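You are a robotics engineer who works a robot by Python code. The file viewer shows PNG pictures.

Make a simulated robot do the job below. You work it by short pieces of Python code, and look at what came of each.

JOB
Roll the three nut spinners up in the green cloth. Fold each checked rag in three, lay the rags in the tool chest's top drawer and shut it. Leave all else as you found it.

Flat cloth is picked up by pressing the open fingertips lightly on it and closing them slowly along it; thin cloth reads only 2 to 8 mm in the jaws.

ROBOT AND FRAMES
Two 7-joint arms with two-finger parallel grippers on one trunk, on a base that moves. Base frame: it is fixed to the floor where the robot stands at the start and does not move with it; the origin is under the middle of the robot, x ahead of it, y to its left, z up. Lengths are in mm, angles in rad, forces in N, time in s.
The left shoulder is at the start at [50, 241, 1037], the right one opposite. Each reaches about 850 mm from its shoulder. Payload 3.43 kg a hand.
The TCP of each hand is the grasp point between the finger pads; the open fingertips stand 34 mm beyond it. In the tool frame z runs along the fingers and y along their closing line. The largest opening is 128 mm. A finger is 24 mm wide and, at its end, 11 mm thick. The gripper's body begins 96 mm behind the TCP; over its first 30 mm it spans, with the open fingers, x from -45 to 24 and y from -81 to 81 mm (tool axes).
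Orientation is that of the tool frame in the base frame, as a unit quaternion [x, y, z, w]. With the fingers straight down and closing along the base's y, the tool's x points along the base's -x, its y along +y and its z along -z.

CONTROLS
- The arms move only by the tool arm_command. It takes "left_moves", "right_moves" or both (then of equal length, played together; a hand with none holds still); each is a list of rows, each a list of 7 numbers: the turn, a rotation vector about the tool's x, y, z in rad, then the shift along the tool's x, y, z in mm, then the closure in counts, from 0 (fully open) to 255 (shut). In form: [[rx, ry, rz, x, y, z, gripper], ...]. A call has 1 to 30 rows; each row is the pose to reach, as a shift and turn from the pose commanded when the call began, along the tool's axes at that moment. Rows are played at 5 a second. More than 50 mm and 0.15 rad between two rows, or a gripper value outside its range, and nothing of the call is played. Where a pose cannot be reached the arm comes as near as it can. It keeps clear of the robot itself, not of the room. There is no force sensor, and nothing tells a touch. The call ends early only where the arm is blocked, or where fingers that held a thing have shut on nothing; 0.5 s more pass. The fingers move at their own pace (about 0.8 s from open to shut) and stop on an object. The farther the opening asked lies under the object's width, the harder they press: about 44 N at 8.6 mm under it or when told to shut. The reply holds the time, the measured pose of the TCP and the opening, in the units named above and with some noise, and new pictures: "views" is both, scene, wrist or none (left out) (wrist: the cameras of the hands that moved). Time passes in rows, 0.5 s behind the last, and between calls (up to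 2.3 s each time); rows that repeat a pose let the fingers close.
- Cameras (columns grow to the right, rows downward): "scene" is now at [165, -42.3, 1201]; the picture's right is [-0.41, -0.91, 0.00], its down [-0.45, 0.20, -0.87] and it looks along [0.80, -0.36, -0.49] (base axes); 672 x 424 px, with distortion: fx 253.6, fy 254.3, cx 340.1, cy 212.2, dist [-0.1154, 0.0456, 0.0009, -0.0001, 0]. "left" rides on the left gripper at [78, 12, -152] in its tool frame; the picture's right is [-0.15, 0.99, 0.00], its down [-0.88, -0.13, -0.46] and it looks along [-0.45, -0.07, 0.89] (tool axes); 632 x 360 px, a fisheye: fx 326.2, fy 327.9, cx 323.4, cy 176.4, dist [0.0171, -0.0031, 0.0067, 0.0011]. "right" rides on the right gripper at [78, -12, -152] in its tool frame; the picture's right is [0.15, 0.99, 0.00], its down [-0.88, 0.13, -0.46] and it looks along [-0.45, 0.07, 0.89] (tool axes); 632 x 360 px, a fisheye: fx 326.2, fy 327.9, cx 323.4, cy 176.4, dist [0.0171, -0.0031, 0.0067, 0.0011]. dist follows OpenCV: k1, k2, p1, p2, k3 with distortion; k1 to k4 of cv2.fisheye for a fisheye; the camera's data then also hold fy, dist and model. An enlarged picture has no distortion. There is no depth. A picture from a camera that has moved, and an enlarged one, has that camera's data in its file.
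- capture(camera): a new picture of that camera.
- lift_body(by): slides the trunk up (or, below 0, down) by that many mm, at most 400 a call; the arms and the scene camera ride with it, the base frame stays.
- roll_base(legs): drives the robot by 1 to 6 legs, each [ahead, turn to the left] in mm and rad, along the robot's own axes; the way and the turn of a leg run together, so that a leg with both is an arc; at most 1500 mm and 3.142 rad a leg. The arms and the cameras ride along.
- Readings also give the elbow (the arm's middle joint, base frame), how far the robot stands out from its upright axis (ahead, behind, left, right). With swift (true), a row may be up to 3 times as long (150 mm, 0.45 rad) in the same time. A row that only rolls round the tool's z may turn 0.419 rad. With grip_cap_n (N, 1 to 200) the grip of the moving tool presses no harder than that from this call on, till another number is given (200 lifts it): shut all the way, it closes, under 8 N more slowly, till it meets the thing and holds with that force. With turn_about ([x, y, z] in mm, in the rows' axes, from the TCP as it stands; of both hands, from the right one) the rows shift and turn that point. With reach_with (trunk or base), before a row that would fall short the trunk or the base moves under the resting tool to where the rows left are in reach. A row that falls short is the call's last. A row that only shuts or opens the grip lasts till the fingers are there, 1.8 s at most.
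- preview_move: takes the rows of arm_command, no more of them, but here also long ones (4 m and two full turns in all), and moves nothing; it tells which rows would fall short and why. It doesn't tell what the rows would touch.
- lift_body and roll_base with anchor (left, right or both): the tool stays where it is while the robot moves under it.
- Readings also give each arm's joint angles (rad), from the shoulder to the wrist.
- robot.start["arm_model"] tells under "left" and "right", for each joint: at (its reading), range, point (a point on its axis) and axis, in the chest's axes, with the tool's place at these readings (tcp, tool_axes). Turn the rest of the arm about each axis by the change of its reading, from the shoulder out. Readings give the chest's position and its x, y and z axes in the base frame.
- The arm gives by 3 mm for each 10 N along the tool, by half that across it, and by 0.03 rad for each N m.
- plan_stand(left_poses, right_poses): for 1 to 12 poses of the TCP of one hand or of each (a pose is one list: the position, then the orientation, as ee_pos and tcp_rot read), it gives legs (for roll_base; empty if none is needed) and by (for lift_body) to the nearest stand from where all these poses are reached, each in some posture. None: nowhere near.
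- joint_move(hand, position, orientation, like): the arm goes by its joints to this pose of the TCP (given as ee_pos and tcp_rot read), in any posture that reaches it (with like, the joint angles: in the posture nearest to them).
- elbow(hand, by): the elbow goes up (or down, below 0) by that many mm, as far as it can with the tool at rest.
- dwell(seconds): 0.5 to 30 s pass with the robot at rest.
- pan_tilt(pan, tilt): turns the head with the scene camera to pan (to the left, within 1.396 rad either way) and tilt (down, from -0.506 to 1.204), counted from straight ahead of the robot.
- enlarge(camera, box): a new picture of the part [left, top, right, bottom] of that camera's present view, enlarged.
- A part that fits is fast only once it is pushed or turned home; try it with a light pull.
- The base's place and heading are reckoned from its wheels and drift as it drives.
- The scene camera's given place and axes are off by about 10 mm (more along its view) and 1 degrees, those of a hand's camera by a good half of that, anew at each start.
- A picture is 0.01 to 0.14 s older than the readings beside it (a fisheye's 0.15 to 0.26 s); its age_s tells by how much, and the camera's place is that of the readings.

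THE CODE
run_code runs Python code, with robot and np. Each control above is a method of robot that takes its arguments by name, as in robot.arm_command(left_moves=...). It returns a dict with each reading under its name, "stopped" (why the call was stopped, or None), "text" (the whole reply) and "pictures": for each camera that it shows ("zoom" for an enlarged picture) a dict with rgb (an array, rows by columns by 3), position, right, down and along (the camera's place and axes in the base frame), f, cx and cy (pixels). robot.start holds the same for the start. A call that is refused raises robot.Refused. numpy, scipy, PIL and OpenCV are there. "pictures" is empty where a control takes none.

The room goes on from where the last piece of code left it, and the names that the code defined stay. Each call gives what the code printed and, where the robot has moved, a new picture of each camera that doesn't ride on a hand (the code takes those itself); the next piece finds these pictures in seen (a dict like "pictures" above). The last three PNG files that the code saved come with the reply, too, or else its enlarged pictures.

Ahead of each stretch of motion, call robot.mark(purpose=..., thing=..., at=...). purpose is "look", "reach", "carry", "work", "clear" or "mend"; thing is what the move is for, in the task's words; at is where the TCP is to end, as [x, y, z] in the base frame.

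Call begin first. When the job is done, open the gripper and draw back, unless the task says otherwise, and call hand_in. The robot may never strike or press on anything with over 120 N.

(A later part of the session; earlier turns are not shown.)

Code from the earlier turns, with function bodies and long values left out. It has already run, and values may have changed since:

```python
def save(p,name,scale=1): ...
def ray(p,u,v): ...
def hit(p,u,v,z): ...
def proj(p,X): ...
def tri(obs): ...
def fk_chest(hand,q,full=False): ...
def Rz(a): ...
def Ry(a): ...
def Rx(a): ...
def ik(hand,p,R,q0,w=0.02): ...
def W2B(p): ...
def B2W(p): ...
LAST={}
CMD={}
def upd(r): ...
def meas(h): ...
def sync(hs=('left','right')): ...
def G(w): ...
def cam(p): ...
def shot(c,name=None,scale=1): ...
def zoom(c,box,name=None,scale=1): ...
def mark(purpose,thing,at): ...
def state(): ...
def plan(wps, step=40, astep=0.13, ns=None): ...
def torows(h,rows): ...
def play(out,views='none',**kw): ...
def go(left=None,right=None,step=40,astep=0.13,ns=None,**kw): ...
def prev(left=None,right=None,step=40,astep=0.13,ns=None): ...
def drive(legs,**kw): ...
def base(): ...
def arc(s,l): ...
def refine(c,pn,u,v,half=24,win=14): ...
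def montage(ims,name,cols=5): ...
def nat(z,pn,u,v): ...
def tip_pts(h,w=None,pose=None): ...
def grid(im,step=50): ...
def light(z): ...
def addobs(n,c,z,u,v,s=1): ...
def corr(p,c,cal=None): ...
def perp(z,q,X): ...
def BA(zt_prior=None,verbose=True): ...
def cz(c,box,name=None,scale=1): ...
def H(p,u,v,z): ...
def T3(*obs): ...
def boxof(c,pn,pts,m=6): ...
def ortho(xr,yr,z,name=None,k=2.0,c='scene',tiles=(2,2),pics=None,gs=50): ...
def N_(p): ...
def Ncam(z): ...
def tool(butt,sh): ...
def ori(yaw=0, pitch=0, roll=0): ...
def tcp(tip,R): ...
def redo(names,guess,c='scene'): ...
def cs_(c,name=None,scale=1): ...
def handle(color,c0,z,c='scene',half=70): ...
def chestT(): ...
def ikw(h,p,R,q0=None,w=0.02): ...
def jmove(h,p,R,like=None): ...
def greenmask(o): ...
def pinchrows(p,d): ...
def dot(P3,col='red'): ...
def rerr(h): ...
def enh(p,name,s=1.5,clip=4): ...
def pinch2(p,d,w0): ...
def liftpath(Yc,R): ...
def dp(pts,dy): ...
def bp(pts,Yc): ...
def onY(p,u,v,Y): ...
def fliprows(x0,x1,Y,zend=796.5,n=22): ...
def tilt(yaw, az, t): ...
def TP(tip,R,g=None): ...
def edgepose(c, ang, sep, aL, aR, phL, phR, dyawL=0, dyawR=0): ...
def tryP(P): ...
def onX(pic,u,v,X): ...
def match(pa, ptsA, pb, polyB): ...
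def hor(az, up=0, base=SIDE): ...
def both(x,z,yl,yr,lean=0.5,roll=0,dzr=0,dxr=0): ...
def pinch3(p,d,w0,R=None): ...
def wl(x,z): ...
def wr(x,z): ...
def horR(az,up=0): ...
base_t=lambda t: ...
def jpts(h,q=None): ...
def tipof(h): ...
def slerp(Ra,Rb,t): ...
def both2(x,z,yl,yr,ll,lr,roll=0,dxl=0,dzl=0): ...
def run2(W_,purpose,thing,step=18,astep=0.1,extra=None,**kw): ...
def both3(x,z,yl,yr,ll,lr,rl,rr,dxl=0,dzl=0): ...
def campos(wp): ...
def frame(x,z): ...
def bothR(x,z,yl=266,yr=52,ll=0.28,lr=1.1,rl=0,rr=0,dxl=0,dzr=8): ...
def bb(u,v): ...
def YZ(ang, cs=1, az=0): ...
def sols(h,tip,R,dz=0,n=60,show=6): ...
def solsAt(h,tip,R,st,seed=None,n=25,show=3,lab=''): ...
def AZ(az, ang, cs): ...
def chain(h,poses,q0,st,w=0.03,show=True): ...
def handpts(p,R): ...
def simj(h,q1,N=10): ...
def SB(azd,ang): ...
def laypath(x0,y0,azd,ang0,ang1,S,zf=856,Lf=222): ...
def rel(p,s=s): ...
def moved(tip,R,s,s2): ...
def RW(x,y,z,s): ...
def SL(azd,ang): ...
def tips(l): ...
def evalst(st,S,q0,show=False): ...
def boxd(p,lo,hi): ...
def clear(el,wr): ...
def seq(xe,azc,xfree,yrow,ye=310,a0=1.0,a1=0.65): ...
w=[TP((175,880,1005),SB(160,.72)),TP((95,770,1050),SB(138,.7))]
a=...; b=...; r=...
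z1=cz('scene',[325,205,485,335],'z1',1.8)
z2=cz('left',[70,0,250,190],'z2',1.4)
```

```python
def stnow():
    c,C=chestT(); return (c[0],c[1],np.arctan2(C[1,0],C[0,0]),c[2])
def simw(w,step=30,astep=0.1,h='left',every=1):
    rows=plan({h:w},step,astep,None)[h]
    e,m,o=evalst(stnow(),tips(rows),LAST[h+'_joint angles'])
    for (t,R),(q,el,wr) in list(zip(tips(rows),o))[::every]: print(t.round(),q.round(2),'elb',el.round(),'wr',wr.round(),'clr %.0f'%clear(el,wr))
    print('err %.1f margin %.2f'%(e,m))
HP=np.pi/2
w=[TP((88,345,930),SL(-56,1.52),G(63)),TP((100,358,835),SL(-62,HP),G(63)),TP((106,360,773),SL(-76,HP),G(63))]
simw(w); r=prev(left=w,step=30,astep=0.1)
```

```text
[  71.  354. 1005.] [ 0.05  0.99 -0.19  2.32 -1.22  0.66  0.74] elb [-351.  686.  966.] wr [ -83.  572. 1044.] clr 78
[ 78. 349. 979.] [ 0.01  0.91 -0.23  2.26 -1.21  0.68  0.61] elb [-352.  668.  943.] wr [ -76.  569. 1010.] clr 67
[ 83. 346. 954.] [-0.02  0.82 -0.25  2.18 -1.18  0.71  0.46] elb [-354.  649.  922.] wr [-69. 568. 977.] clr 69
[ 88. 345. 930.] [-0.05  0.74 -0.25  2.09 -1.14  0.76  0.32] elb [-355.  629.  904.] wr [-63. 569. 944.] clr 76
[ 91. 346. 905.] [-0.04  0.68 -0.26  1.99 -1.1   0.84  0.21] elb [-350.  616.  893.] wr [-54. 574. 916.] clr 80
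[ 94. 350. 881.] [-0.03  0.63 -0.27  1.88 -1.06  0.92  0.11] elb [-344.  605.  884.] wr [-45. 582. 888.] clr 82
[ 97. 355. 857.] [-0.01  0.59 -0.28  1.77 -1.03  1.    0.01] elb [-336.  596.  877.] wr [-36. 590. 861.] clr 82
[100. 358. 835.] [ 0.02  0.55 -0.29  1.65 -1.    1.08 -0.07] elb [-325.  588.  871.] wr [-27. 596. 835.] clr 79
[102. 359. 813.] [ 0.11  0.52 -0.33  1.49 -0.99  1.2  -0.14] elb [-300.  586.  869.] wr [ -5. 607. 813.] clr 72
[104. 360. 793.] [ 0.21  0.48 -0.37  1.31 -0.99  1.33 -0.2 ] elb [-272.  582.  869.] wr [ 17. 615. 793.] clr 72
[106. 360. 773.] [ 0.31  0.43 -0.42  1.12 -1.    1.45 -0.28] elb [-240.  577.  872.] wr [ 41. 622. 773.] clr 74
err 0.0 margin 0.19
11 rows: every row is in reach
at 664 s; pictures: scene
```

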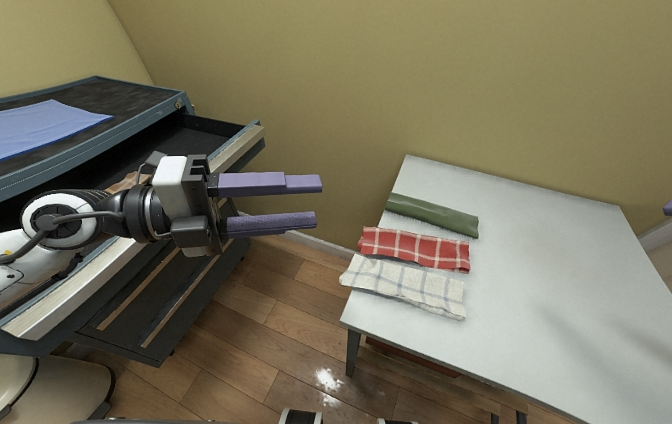

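```python
w=[TP((92,322,940),SL(-56,1.52),G(63)),TP((100,342,855),SL(-60,HP),G(63)),TP((104,360,815),SL(-67,HP),G(63)),TP((107,359,773),SL(-76,HP),G(63))]
simw(w,every=2); r=prev(left=w,step=25,astep=0.1)
if 'every row' in r['text']:
    go(left=w,step=25,astep=0.1)
    print(state())
    a=cs_('scene','a',2); b=cs_('left','b',1.5); z2=cz('left',[210,40,430,230],'z2',1.4)
```

```text
[  73.  344. 1010.] [ 0.1   0.99 -0.24  2.34 -1.28  0.63  0.81] elb [-342.  687.  967.] wr [ -82.  562. 1049.] clr 75
[ 87. 325. 965.] [ 0.05  0.82 -0.33  2.22 -1.27  0.65  0.57] elb [-339.  652.  922.] wr [-65. 546. 987.] clr 63
[ 95. 325. 912.] [-0.02  0.67 -0.33  2.03 -1.15  0.77  0.26] elb [-343.  614.  890.] wr [-51. 552. 921.] clr 85
[100. 342. 855.] [-0.01  0.57 -0.3   1.77 -1.04  0.97  0.  ] elb [-335.  589.  872.] wr [-35. 576. 855.] clr 92
[104. 360. 815.] [ 0.13  0.52 -0.34  1.48 -0.98  1.21 -0.14] elb [-296.  588.  870.] wr [ -2. 609. 815.] clr 69
[107. 359. 773.] [ 0.31  0.43 -0.43  1.12 -1.    1.45 -0.28] elb [-239.  577.  872.] wr [ 42. 621. 773.] clr 75
err 0.0 margin 0.17
13 rows: every row is in reach
NOTE ["left joints allow a turn about the tool's z of: [2.793, -4.014]"]
left [ 98.49 392.26 773.  ] cmd-d [-0.28  0.27  0.  ] rot err 0.004 w 63.1 q [0.321, 0.449, -0.461, 1.115, -0.967, 1.438, -0.293] elb [-239.  581.  874.]
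right [ 163.63  -80.53 1076.  ] cmd-d [-0.2  -0.02  0.1 ] rot err 0.000 w 21.7 q [1.768, 1.904, -1.274, 2.218, -1.176, 1.29, 1.171] elb [-168. -344. 1127.]
robot [-284.83  185.97] hd 0.281 chest [-286.8   184.66 1137.4 ] t 666.8 stopped None
None
at 667 s; pictures: scene, a.png, b.png, z2.png
```

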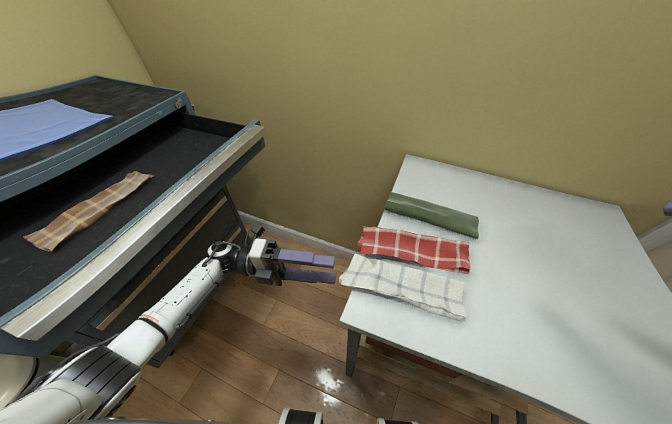

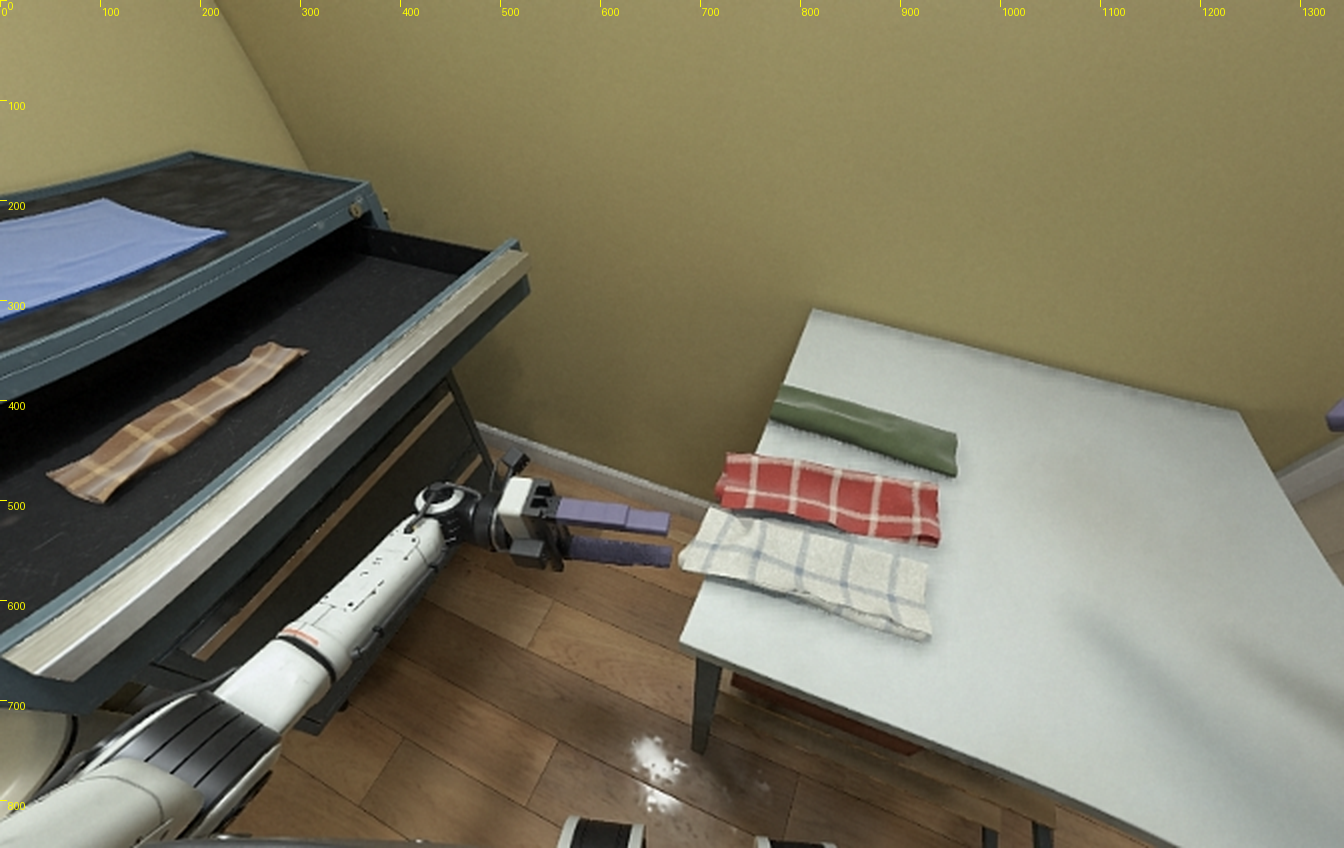

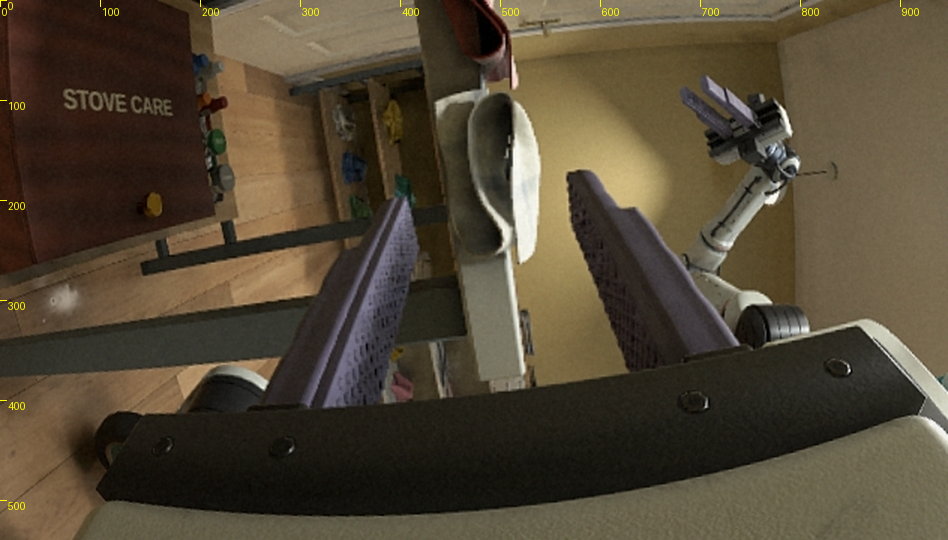

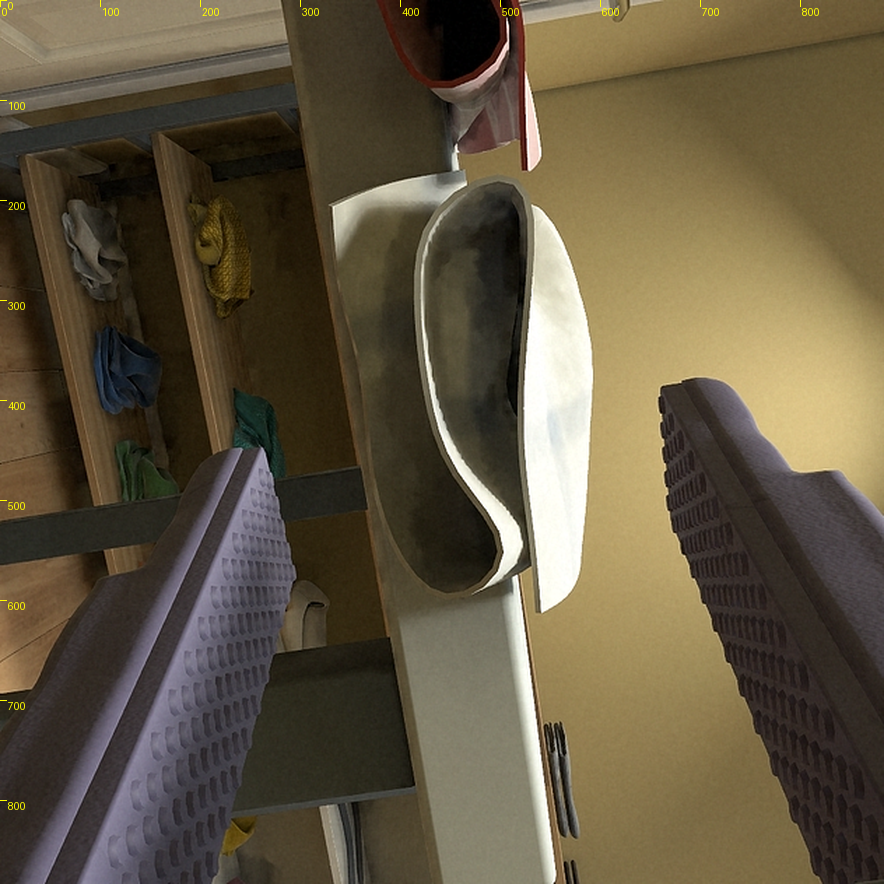

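```python
print('slab top',onY(z2,522,580,307.5),onY(z2,460,165,305.5),'bottom',onY(z2,395,640,307.5),onY(z2,305,150,305.5))
for n,(u,v) in [('bot corner',(331,206)),('bot mid',(357,380)),('bot mid2',(372,470)),('low fold',(455,594)),('top near',(538,612)),('top far',(500,178)),('mid mid',(425,400)),('top mid',(520,400)),('top bulge',(592,380))]:
    print(n,[onY(z2,u,v,Y).round() for Y in (315,325,335)])
print('top near',T3((z1,228,447),(z2,538,612)),'top far',T3((z1,304,271),(z2,510,180)),'low fold',T3((z1,218,425),(z2,495,590)))
print('corner FL',T3((a,681,641),(b,524,376)))
print('brown',[H(a,u,v,859).round() for u,v in [(47,474),(103,502),(308,353),(272,344)]])
```

```text
slab top [ 78.64 307.5  778.77] [162.31 305.5  778.24] bottom [ 69.55 307.5  750.1 ] [169.75 305.5  748.63]
bot corner [array([158., 315., 753.]), array([157., 325., 754.]), array([156., 335., 755.])]
bot mid [array([125., 315., 752.]), array([125., 325., 754.]), array([126., 335., 755.])]
bot mid2 [array([107., 315., 752.]), array([108., 325., 753.]), array([109., 335., 755.])]
low fold [array([ 79., 315., 765.]), array([ 82., 325., 766.]), array([ 84., 335., 766.])]
top near [array([ 73., 315., 781.]), array([ 76., 325., 781.]), array([ 78., 335., 781.])]
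top far [array([158., 315., 785.]), array([157., 325., 785.]), array([156., 335., 785.])]
mid mid [array([119., 315., 765.]), array([120., 325., 766.]), array([120., 335., 766.])]
top mid [array([116., 315., 783.]), array([117., 325., 783.]), array([118., 335., 783.])]
top bulge [array([118., 315., 798.]), array([119., 325., 797.]), array([119., 335., 796.])]
top near (array([ 79.16, 334.05, 781.63]), [1.3, 1.3]) top far (array([157.4 , 331.08, 788.12]), [2.4, 2.4]) low fold (array([ 87.71, 342.22, 775.05]), [2.7, 2.7])
corner FL (array([ 10.43, 309.74, 776.25]), [1.6, 1.6])
brown [array([-108.,  997.,  859.]), array([-112.,  905.,  859.]), array([145., 904., 859.]), array([141., 973., 859.])]
at 667 s; pictures: none, as the robot has not moved
```

```python
R=SL(-78,HP)
w=[TP((113,335,772),R,G(63)),TP((118.5,313,772),R,G(63)),TP((118.5,313,783),R,G(63)),TP((118,316,796),R,G(63)),TP((118.5,313,808),R,G(63))]
r=prev(left=w,step=12,astep=0.1)
if 'every row' in r['text']:
    mark('reach','white checked rag',w[-1][0])
    go(left=w,step=12,astep=0.1)
    print(state())
    z1=cz('scene',[305,225,405,305],'z1',1.5); z2=cz('left',[210,40,430,230],'z2',1.4)
```

```text
10 rows: every row is in reach
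NOTE ["left joints allow a turn about the tool's z of: [2.793, -4.189]"]
left [110.82 346.5  808.3 ] cmd-d [-0.61  0.24  0.3 ] rot err 0.003 w 63.1 q [0.326, 0.414, -0.483, 1.274, -1.019, 1.346, -0.157] elb [-233.  572.  871.]
right [ 163.92  -80.5  1075.9 ] cmd-d [0.1  0.01 0.  ] rot err 0.000 w 21.7 q [1.768, 1.904, -1.274, 2.218, -1.176, 1.29, 1.169] elb [-168. -344. 1127.]
robot [-284.83  185.97] hd 0.281 chest [-286.6   184.68 1137.5 ] t 669.3 stopped None
None
at 669 s; pictures: scene, z1.png, z2.png
```

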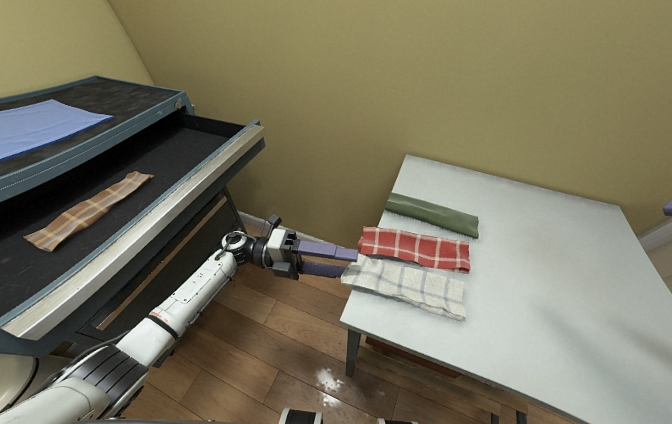

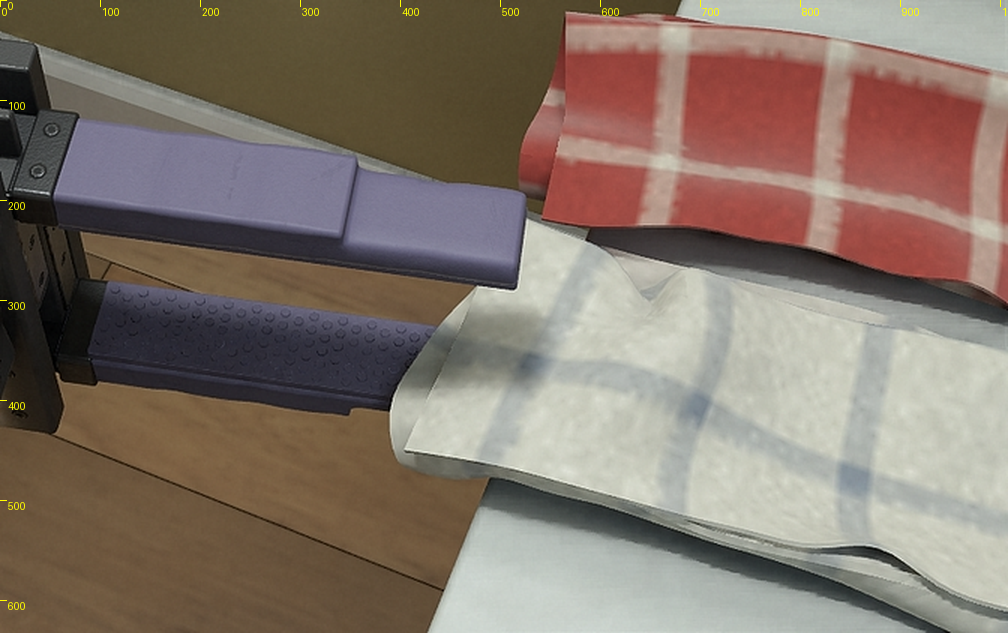

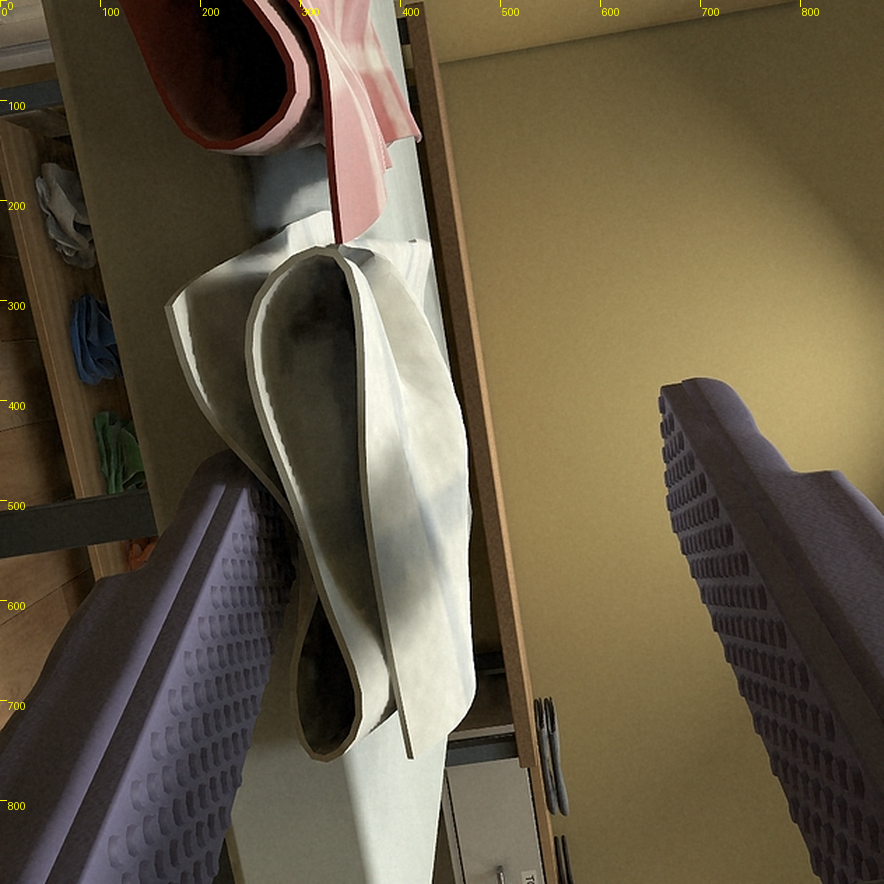

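```python
w=[TP((118.5,312.5,803),R,G(44)),TP((118.5,312.5,797),R,G(24)),TP((118.5,312.5,792),R,255),TP((118.5,312.5,792),R,255)]
go(left=w,ns=[2,2,2,1])
print(state())
z1=cz('scene',[305,225,405,305],'z1',1.5); z2=cz('left',[210,40,430,230],'z2',1.4)
```

```text
NOTE ["left joints allow a turn about the tool's z of: [2.793, -4.189]"]
left [111.39 345.85 791.6 ] cmd-d [-0.04  0.1  -0.4 ] rot err 0.005 w 4.2 q [0.34, 0.389, -0.496, 1.194, -1.019, 1.374, -0.211] elb [-227.  566.  870.]
right [ 163.82  -80.51 1075.9 ] cmd-d [0. 0. 0.] rot err 0.000 w 21.7 q [1.768, 1.904, -1.274, 2.218, -1.176, 1.29, 1.169] elb [-168. -344. 1127.]
robot [-284.83  185.97] hd 0.281 chest [-286.6   184.68 1137.5 ] t 671.0 stopped None
None
at 672 s; pictures: scene, z1.png, z2.png
```

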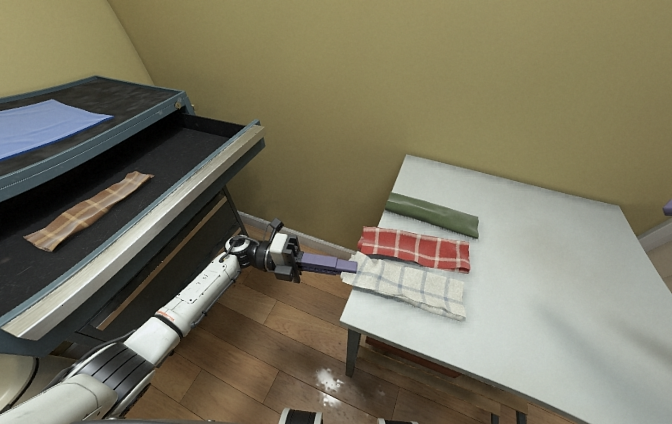

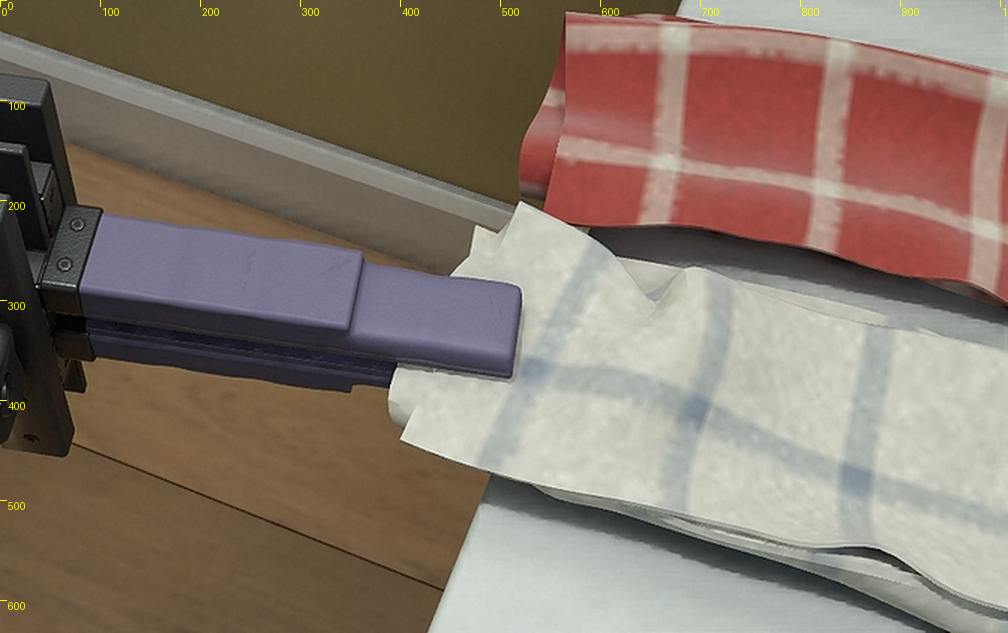

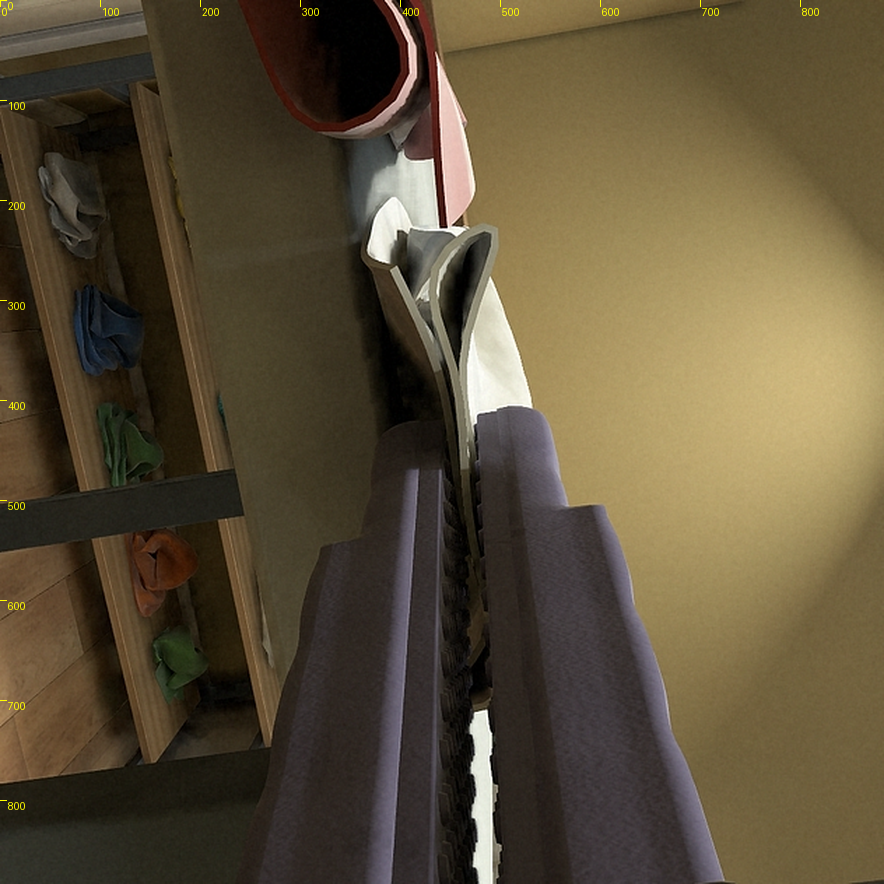

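```python
def SW(azd,ang): return AZ(np.radians(azd),ang,1)@Ry(np.radians(9.5))
print(np.abs(SW(-87.5,HP)-SL(-78,HP)).max())
def laypath2(x0,y0,azd,ang0,ang1,S,zf=856,Lf=232,U=255):
    a=np.radians(azd); e=np.array([np.cos(a),np.sin(a),0]); o=np.array([x0,y0,zf])
    pts=[(0,Lf+16),(-22,Lf-7),(-62,Lf-42),(-115,Lf-92),(-170,Lf-150),(-222,36),(-U,18)]
    angs=np.linspace(ang0,ang1,len(pts))
    return [TP(o+e*u+[0,0,v],S(azd,g)) for (u,v),g in zip(pts,angs)]
w1=[TP((111,304,826),SW(-87.5,1.48)),TP((110,274,885),SW(-87.5,1.28)),TP((114,212,970),SW(-86,1.0)),TP((120,185,1045),SW(-80,.85))]
w2=[TP((150,330,1140),SW(-55,.9)),TP((230,600,1190),SW(-20,.95)),TP((325,805,1180),SW(-1,1.0))]
w3=laypath2(352,828,-1,1.0,.7,SW)
simw(w1+w2+w3,every=3); r=prev(left=w1+w2,step=35,astep=0.1)
```

```text
1.1102230246251565e-16
[114. 309. 808.] [ 0.32  0.44 -0.5   1.34 -1.05  1.31 -0.12] elb [-239.  578.  873.] wr [ 57. 573. 820.] clr 97
[110. 286. 865.] [ 0.38  0.55 -0.56  1.7  -1.23  1.15  0.24] elb [-237.  609.  893.] wr [ 54. 543. 924.] clr 66
[112. 243. 926.] [ 0.6   0.55 -0.68  1.95 -1.52  1.13  0.74] elb [-187.  621.  923.] wr [  53.  482. 1037.] clr 54
[116. 200. 996.] [ 0.93  0.4  -0.78  2.03 -1.73  1.29  1.21] elb [-103.  601.  975.] wr [  49.  410. 1151.] clr 86
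[ 124.  193. 1065.] [ 1.18  0.3  -0.79  2.03 -1.79  1.45  1.55] elb [ -54.  583. 1037.] wr [  31.  377. 1239.] clr 141
[ 139.  270. 1117.] [ 1.26  0.43 -0.65  2.07 -1.75  1.54  1.69] elb [ -72.  621. 1065.] wr [   6.  434. 1286.] clr 144
[ 156.  356. 1148.] [ 1.28  0.58 -0.54  2.06 -1.73  1.59  1.74] elb [-101.  657. 1079.] wr [  -9.  492. 1312.] clr 149
[ 177.  436. 1169.] [ 1.3   0.69 -0.48  1.98 -1.75  1.62  1.73] elb [-126.  679. 1089.] wr [ -12.  541. 1330.] clr 158
[ 203.  519. 1184.] [ 1.32  0.76 -0.46  1.86 -1.82  1.62  1.69] elb [-145.  693. 1097.] wr [  -5.  588. 1342.] clr 166
[ 230.  600. 1190.] [ 1.34  0.8  -0.47  1.72 -1.93  1.58  1.66] elb [-155.  700. 1104.] wr [  11.  632. 1345.] clr 173
[ 264.  687. 1189.] [ 1.37  0.81 -0.49  1.47 -2.02  1.49  1.53] elb [-154.  700. 1110.] wr [  40.  692. 1340.] clr 179
[ 303.  769. 1185.] [ 1.45  0.74 -0.53  1.15 -2.12  1.37  1.4 ] elb [-136.  690. 1127.] wr [  77.  747. 1332.] clr 196
[ 336.  816. 1162.] [ 1.5   0.67 -0.56  0.9  -2.18  1.22  1.32] elb [-116.  676. 1136.] wr [ 112.  775. 1306.] clr 205
[ 344.  828. 1092.] [ 1.37  0.68 -0.56  0.89 -2.17  1.12  1.28] elb [-121.  678. 1104.] wr [ 123.  787. 1242.] clr 173
[ 290.  829. 1046.] [ 1.18  0.84 -0.53  1.16 -2.12  1.19  1.37] elb [-171.  702. 1071.] wr [  81.  788. 1212.] clr 140
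[237. 830. 996.] [ 0.95  1.   -0.47  1.38 -2.04  1.16  1.44] elb [-230.  719. 1050.] wr [  36.  789. 1172.] clr 119
[182. 831. 938.] [ 0.67  1.18 -0.42  1.54 -1.95  1.03  1.48] elb [-295.  728. 1050.] wr [ -10.  790. 1124.] clr 134
[130. 832. 892.] [ 0.41  1.37 -0.4   1.65 -1.84  0.84  1.53] elb [-347.  733. 1081.] wr [ -52.  790. 1087.] clr 153
err 0.0 margin 0.39
32 rows: every row is in reach
at 674 s; pictures: scene
```

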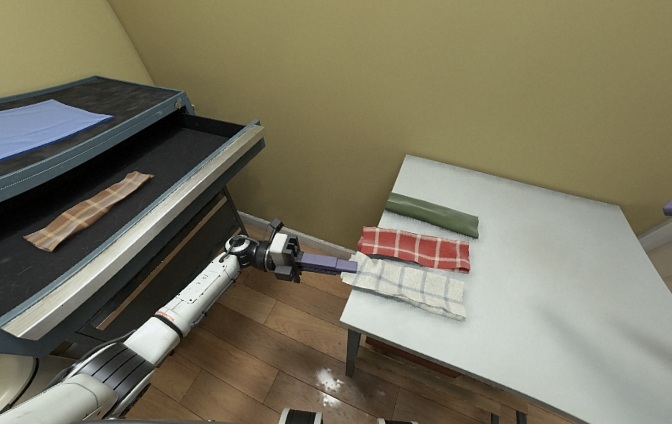

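```python
def swivel(dz,h='left'):
    c,C=chestT(); q=np.array(LAST[h+'_joint angles'],float); p,R,_=CMD[h]
    z0=(C@fk_chest(h,q,True)[2][3]+c)[2]
    best=None
    for sgn in (1,-1):
        qq=q.copy()
        for i in range(200):
            qq[2]+=sgn*0.02
            qq,e1,e2=ik(h,C.T@(p-c),C.T@R,qq,0.004)
            z=(C@fk_chest(h,qq,True)[2][3]+c)[2]
            if (z-z0)*dz<-1: break
            if abs(z-z0)>=abs(dz): return qq
    return None
def simq(w,q0,step=30,astep=0.1,every=1):
    rows=plan({'left':w},step,astep,None)['left']
    e,m,o=evalst(stnow(),tips(rows),q0)
    for (t,R),(q,el,wr) in list(zip(tips(rows),o))[::every]: print(t.round(),q.round(2),'elb',el.round(),'wr',wr.round(),'clr %.0f'%clear(el,wr))
    print('err %.1f margin %.2f'%(e,m), 'minclr',min(clear(el,wr) for q,el,wr in o))
for dz in (-12,-22):
    qq=swivel(dz); print(dz,qq.round(2)); simq(w1+w2+w3,qq,every=4)
```

```text
-12 [ 0.29  0.3  -0.32  1.2  -1.18  1.46 -0.16]
[114. 309. 808.] [ 0.27  0.33 -0.33  1.34 -1.21  1.42 -0.06] elb [-240.  548.  858.] wr [ 57. 573. 820.] clr 103
[110. 274. 885.] [ 0.35  0.42 -0.41  1.79 -1.45  1.29  0.42] elb [-229.  578.  875.] wr [ 54. 527. 961.] clr 97
[114. 212. 970.] [ 0.71  0.32 -0.6   2.01 -1.77  1.41  1.03] elb [-132.  570.  922.] wr [  54.  432. 1114.] clr 105
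[ 124.  193. 1065.] [ 1.07  0.16 -0.65  2.03 -1.89  1.62  1.5 ] elb [ -50.  545. 1003.] wr [  31.  377. 1239.] clr 149
[ 144.  302. 1130.] [ 1.17  0.33 -0.44  2.07 -1.84  1.75  1.67] elb [ -62.  596. 1038.] wr [  -1.  457. 1297.] clr 133
[ 170.  409. 1162.] [ 1.21  0.48 -0.32  2.01 -1.86  1.8   1.69] elb [ -88.  637. 1056.] wr [ -12.  525. 1325.] clr 131
[ 203.  519. 1184.] [ 1.24  0.6  -0.27  1.86 -1.96  1.79  1.64] elb [-112.  664. 1071.] wr [  -5.  588. 1342.] clr 141
[ 240.  627. 1190.] [ 1.27  0.67 -0.28  1.65 -2.1   1.69  1.55] elb [-127.  678. 1082.] wr [  19.  651. 1344.] clr 151
[ 290.  744. 1187.] [ 1.36  0.67 -0.32  1.26 -2.23  1.51  1.37] elb [-122.  678. 1105.] wr [  64.  731. 1335.] clr 174
[ 336.  816. 1162.] [ 1.45  0.6  -0.37  0.9  -2.33  1.28  1.26] elb [-102.  664. 1125.] wr [ 112.  775. 1306.] clr 195
[ 330.  828. 1081.] [ 1.28  0.64 -0.35  0.97 -2.3   1.22  1.25] elb [-118.  672. 1082.] wr [ 113.  788. 1236.] clr 151
[ 255.  830. 1013.] [ 0.95  0.82 -0.26  1.31 -2.22  1.29  1.34] elb [-189.  697. 1029.] wr [  51.  789. 1186.] clr 98
[182. 831. 938.] [ 0.56  0.97 -0.1   1.54 -2.12  1.22  1.38] elb [-270.  706.  999.] wr [ -10.  790. 1124.] clr 78
[113. 832. 882.] [ 0.17  1.05  0.13  1.68 -2.06  1.17  1.37] elb [-337.  703.  991.] wr [ -64.  791. 1081.] clr 91
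err 0.0 margin 0.20 minclr 75.16463784726044
-22 [ 0.26  0.17 -0.13  1.2  -1.37  1.59 -0.12]
[114. 309. 808.] [ 0.23  0.19 -0.13  1.34 -1.4   1.56 -0.03] elb [-235.  510.  846.] wr [ 57. 573. 820.] clr 103
[110. 274. 885.] [ 0.28  0.24 -0.23  1.79 -1.61  1.49  0.43] elb [-226.  525.  853.] wr [ 54. 527. 961.] clr 149
[114. 212. 970.] [ 0.6   0.14 -0.44  2.01 -1.9   1.61  0.97] elb [-133.  517.  894.] wr [  54.  432. 1114.] clr 158
[ 124.  193. 1065.] [ 0.96 -0.01 -0.5   2.03 -2.03  1.82  1.42] elb [-49. 493. 973.] wr [  31.  377. 1239.] clr 187
[ 144.  302. 1130.] [ 1.09  0.12 -0.29  2.07 -1.99  1.96  1.59] elb [ -43.  540. 1012.] wr [  -1.  457. 1297.] clr 158
[ 170.  409. 1162.] [ 1.15  0.27 -0.15  2.01 -2.03  2.01  1.6 ] elb [ -57.  585. 1034.] wr [ -12.  525. 1325.] clr 136
[ 203.  519. 1184.] [ 1.2   0.41 -0.1   1.86 -2.13  1.97  1.54] elb [ -77.  623. 1052.] wr [  -5.  588. 1342.] clr 132
[ 240.  627. 1190.] [ 1.23  0.51 -0.1   1.65 -2.27  1.83  1.45] elb [ -94.  646. 1065.] wr [  19.  651. 1344.] clr 137
[ 290.  744. 1187.] [ 1.33  0.55 -0.13  1.26 -2.4   1.6   1.29] elb [ -98.  657. 1093.] wr [  64.  731. 1335.] clr 163
[ 336.  816. 1162.] [ 1.43  0.52 -0.18  0.9  -2.49  1.34  1.2 ] elb [ -86.  649. 1118.] wr [ 112.  775. 1306.] clr 189
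[ 330.  828. 1081.] [ 1.25  0.55 -0.15  0.97 -2.47  1.29  1.17] elb [-101.  655. 1072.] wr [ 113.  788. 1236.] clr 142
[ 255.  830. 1013.] [ 0.92  0.68 -0.04  1.31 -2.39  1.4   1.23] elb [-162.  673. 1007.] wr [  51.  789. 1186.] clr 76
[182. 831. 938.] [ 0.57  0.75  0.13  1.54 -2.31  1.4   1.24] elb [-233.  674.  959.] wr [ -10.  790. 1124.] clr 28
[113. 832. 882.] [ 0.27  0.78  0.31  1.68 -2.27  1.41  1.2 ] elb [-294.  665.  934.] wr [ -64.  791. 1081.] clr 40
err 0.0 margin 0.00 minclr 26.684748946295304
at 674 s; pictures: none, as the robot has not moved
```

```python
mark('carry','white checked rag',w3[-1][0])
keep=CMD['left']
r=robot.elbow(hand='left',by=-12); upd(r); sync(['left']); CMD['left']=(CMD['left'][0],CMD['left'][1],255)
print(state())
r=prev(left=w1,step=25,astep=0.08)
if 'every row' in r['text']:
    go(left=w1,step=25,astep=0.08)
    print(state())
    a=cs_('scene','a',2); b=cs_('left','b',1.5)
```

```text
left [111.11 345.62 791.6 ] cmd-d [0. 0. 0.] rot err 0.000 w 4.2 q [0.309, 0.333, -0.389, 1.197, -1.119, 1.429, -0.176] elb [-228.  550.  861.]
right [ 163.83  -80.61 1075.8 ] cmd-d [ 0.01 -0.1  -0.1 ] rot err 0.000 w 21.7 q [1.768, 1.902, -1.272, 2.218, -1.176, 1.292, 1.171] elb [-168. -344. 1126.]
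robot [-284.83  185.97] hd 0.281 chest [-286.6   184.68 1136.9 ] t 675.0 stopped None
None
14 rows: every row is in reach
NOTE ["left joints allow a turn about the tool's z of: [4.363, -1.745]"]
left [ 110.76  208.64 1066.9 ] cmd-d [ 0.66 -0.19 -0.23] rot err 0.005 w 4.2 q [1.086, 0.236, -0.744, 2.009, -1.82, 1.508, 1.429] elb [ -57.  564. 1009.]
right [ 163.91  -80.4  1075.8 ] cmd-d [ 0.09  0.11 -0.1 ] rot err 0.000 w 21.7 q [1.766, 1.906, -1.276, 2.22, -1.178, 1.288, 1.169] elb [-168. -344. 1128.]
robot [-284.83  185.97] hd 0.281 chest [-286.61  184.78 1138.2 ] t 678.6 stopped None
None
at 680 s; pictures: scene, a.png, b.png
```

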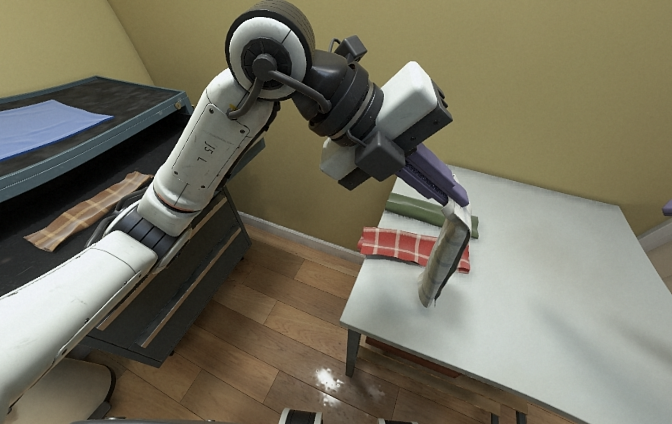

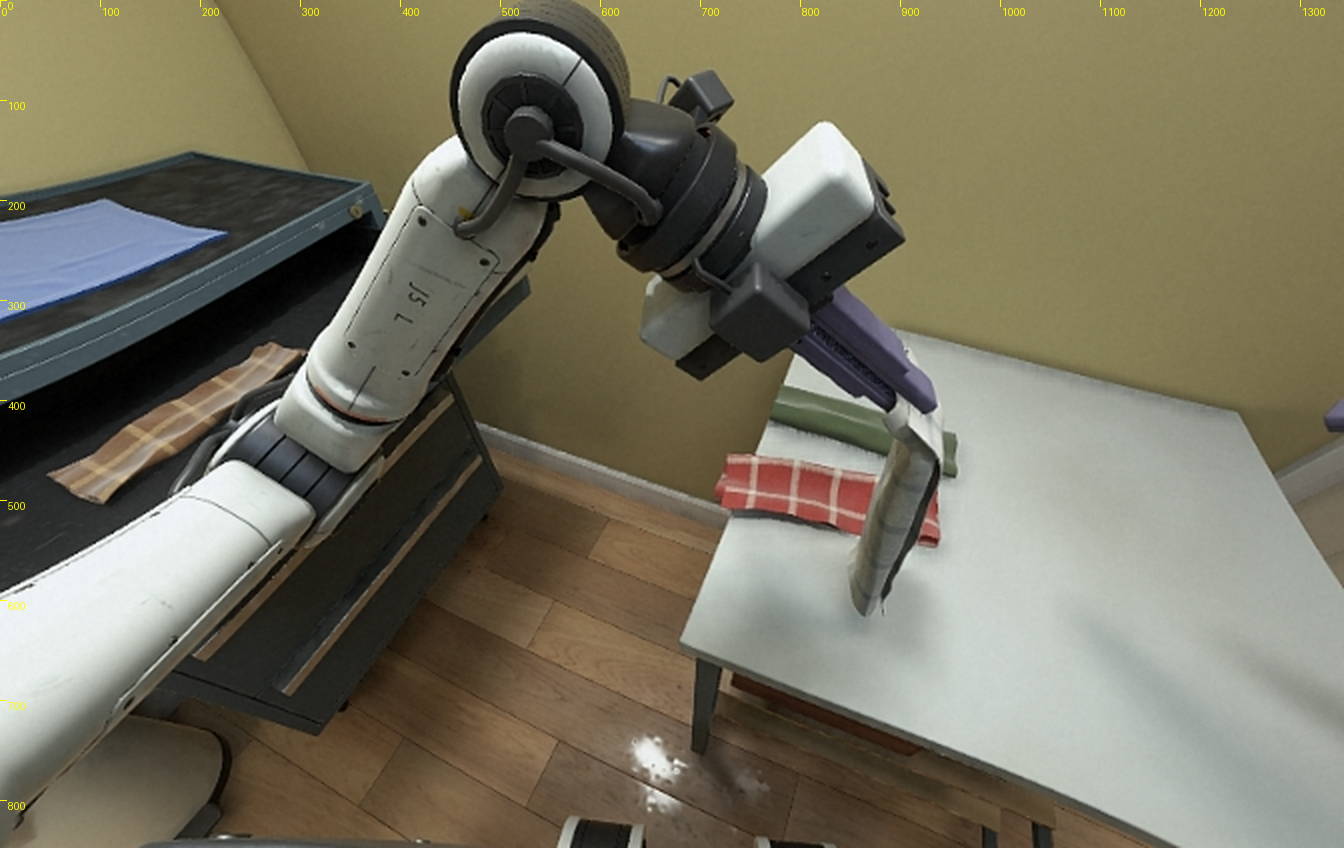

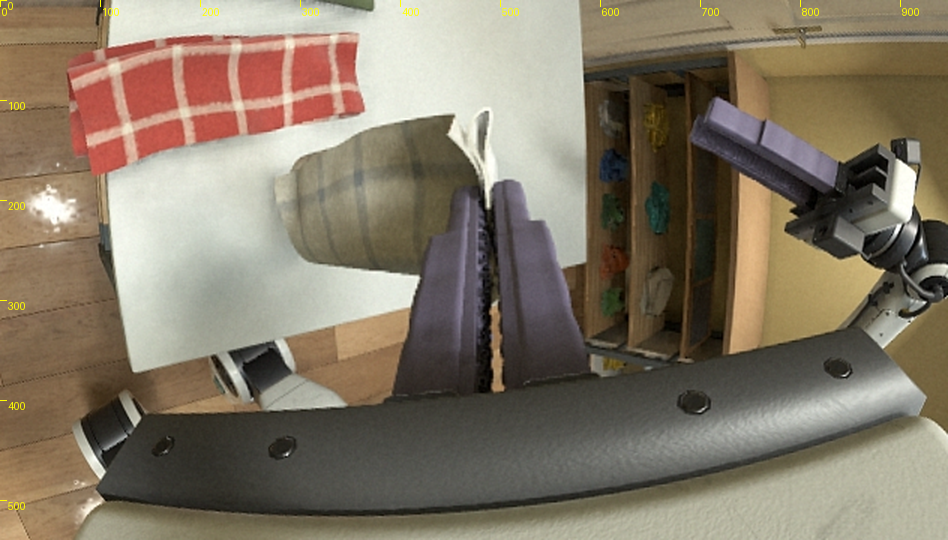

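```python
w2=[TP((150,330,1140),SW(-55,.88)),TP((230,600,1195),SW(-20,.92)),TP((330,822,1175),SW(-1,.97))]
simq(w2+w3,LAST['left_joint angles'],every=4)
r=prev(left=w2,step=32,astep=0.1)
if 'every row' in r['text']:
    go(left=w2,step=32,astep=0.1)
    r=robot.pan_tilt(pan=0.6,tilt=0.6); upd(r)
    print(state())
    a=cs_('scene','a',2); b=cs_('left','b',1.5)
```

```text
[ 124.  208. 1065.] [ 1.12  0.27 -0.69  2.04 -1.8   1.54  1.5 ] elb [ -58.  576. 1019.] wr [  31.  392. 1239.] clr 133
[ 144.  305. 1130.] [ 1.23  0.42 -0.53  2.06 -1.77  1.66  1.69] elb [ -73.  620. 1059.] wr [   1.  457. 1300.] clr 139
[ 170.  408. 1164.] [ 1.28  0.57 -0.43  1.99 -1.79  1.72  1.72] elb [-101.  657. 1079.] wr [ -10.  521. 1331.] clr 149
[ 202.  517. 1188.] [ 1.32  0.68 -0.39  1.84 -1.88  1.72  1.68] elb [-125.  679. 1095.] wr [  -1.  585. 1352.] clr 164
[ 241.  630. 1195.] [ 1.35  0.74 -0.41  1.61 -2.01  1.65  1.58] elb [-139.  690. 1105.] wr [  24.  652. 1355.] clr 174
[ 295.  766. 1188.] [ 1.46  0.71 -0.46  1.12 -2.14  1.45  1.32] elb [-128.  685. 1130.] wr [  74.  752. 1342.] clr 199
[ 340.  825. 1157.] [ 1.52  0.62 -0.5   0.81 -2.24  1.23  1.25] elb [-106.  668. 1141.] wr [ 118.  784. 1306.] clr 210
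[ 330.  828. 1081.] [ 1.3   0.69 -0.48  0.97 -2.21  1.18  1.29] elb [-128.  681. 1090.] wr [ 113.  788. 1236.] clr 159
[ 255.  830. 1013.] [ 0.99  0.9  -0.4   1.31 -2.12  1.21  1.39] elb [-203.  709. 1046.] wr [  51.  789. 1186.] clr 115
[182. 831. 938.] [ 0.61  1.11 -0.29  1.54 -2.01  1.09  1.45] elb [-288.  722. 1032.] wr [ -10.  790. 1124.] clr 116
[113. 832. 882.] [ 0.17  1.33 -0.13  1.68 -1.88  0.9   1.49] elb [-358.  728. 1065.] wr [ -64.  791. 1081.] clr 142
err 0.0 margin 0.28 minclr 104.11909277288994
23 rows: every row is in reach
NOTE ["left joints allow a turn about the tool's z of: [4.363, -1.92]"]
left [ 300.54  816.68 1196.2 ] cmd-d [-1.7  -0.19  2.24] rot err 0.007 w 4.2 q [1.555, 0.634, -0.52, 0.833, -2.243, 1.292, 1.271] elb [-108.  670. 1151.]
right [ 163.92  -80.5  1075.9 ] cmd-d [0.1  0.01 0.  ] rot err 0.000 w 21.7 q [1.768, 1.904, -1.274, 2.218, -1.176, 1.29, 1.169] elb [-168. -344. 1127.]
robot [-284.83  185.97] hd 0.281 chest [-286.6   184.68 1137.6 ] t 687.1 stopped None
None
at 688 s; pictures: scene, a.png, b.png
```

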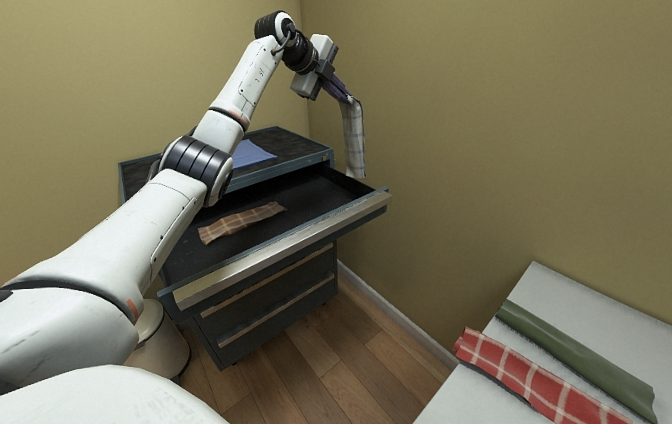

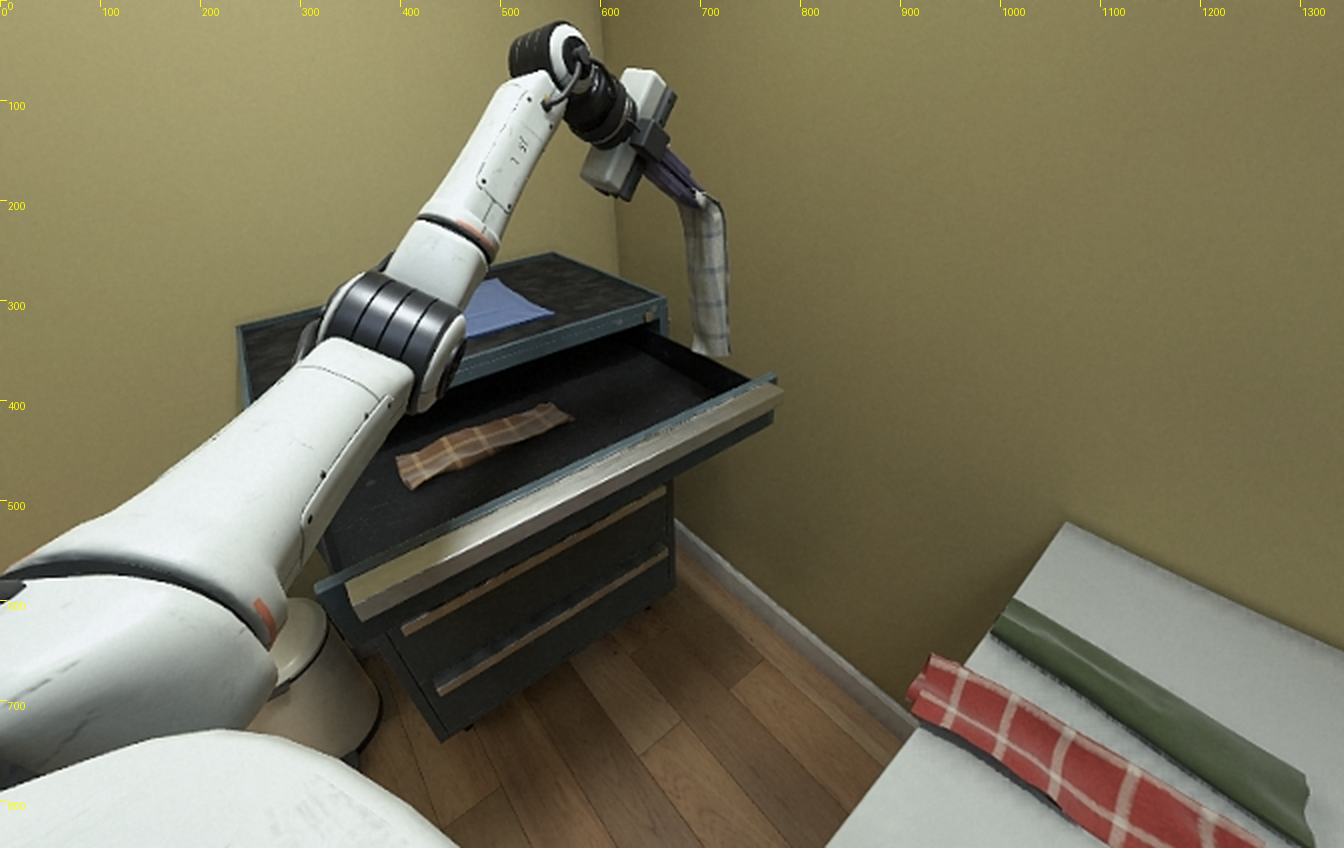

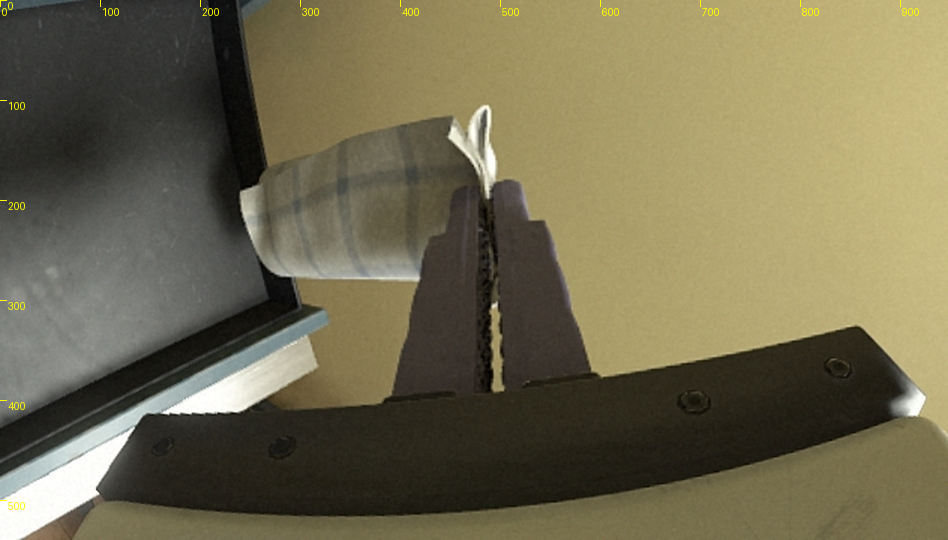

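```python
print('wall bottom',H(b,270,298,856),H(b,231,150,856),H(b,213,20,856))
print('wall top',H(b,297,300,915),H(b,262,140,915),H(b,243,20,915))
print('front bottom',H(b,0,432,856),H(b,150,357,856),'front top inner',H(b,0,478,931),H(b,300,312,931))
print('far corner',T3((a,692,350),(b,241,190)),'near',T3((a,729,355),(b,272,272)))
print('front panel R',T3((a,774,375),(b,326,312)))
```

```text
wall bottom [375.47 726.55 856.  ] [376.66 873.95 856.  ] [383.27 999.46 856.  ]
wall top [373.42 732.83 915.  ] [379.84 874.43 915.  ] [383.08 979.03 915.  ]
front bottom [ 92.79 729.71 856.  ] [242.   726.84 856.  ] front top inner [ 89.81 725.54 931.  ] [364.4  727.53 931.  ]
far corner (array([337.03, 840.89, 944.97]), [0.9, 0.9]) near (array([344.79, 772.18, 954.95]), [6.5, 6.5])
front panel R (array([392.56, 714.32, 929.06]), [1.7, 1.7])
at 688 s; pictures: none, as the robot has not moved
```

```python
w3=laypath2(346,834,-1,.97,.72,SW,Lf=228,U=250)
r=prev(left=w3,step=25,astep=0.1)
if 'every row' in r['text']:
    go(left=w3,step=25,astep=0.1)
    print(state()); print(tipof('left'))
    a=cs_('scene','a',2); b=cs_('left','b',1.5)
```

```text
21 rows: every row is in reach
NOTE ["left joints allow a turn about the tool's z of: [4.538, -2.269]"]
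left [ 71.82 832.88 901.2 ] cmd-d [-2.01 -0.26  1.99] rot err 0.006 w 4.2 q [-0.072, 1.354, 0.075, 1.702, -1.847, 0.864, 1.471] elb [-375.  726. 1071.]
right [ 163.82  -80.51 1075.9 ] cmd-d [0. 0. 0.] rot err 0.000 w 21.7 q [1.768, 1.904, -1.274, 2.218, -1.176, 1.29, 1.169] elb [-168. -344. 1127.]
robot [-284.83  185.97] hd 0.281 chest [-286.6   184.68 1137.4 ] t 692.8 stopped None
None
[ 96.04 838.36 874.  ]
at 693 s; pictures: scene, a.png, b.png
```

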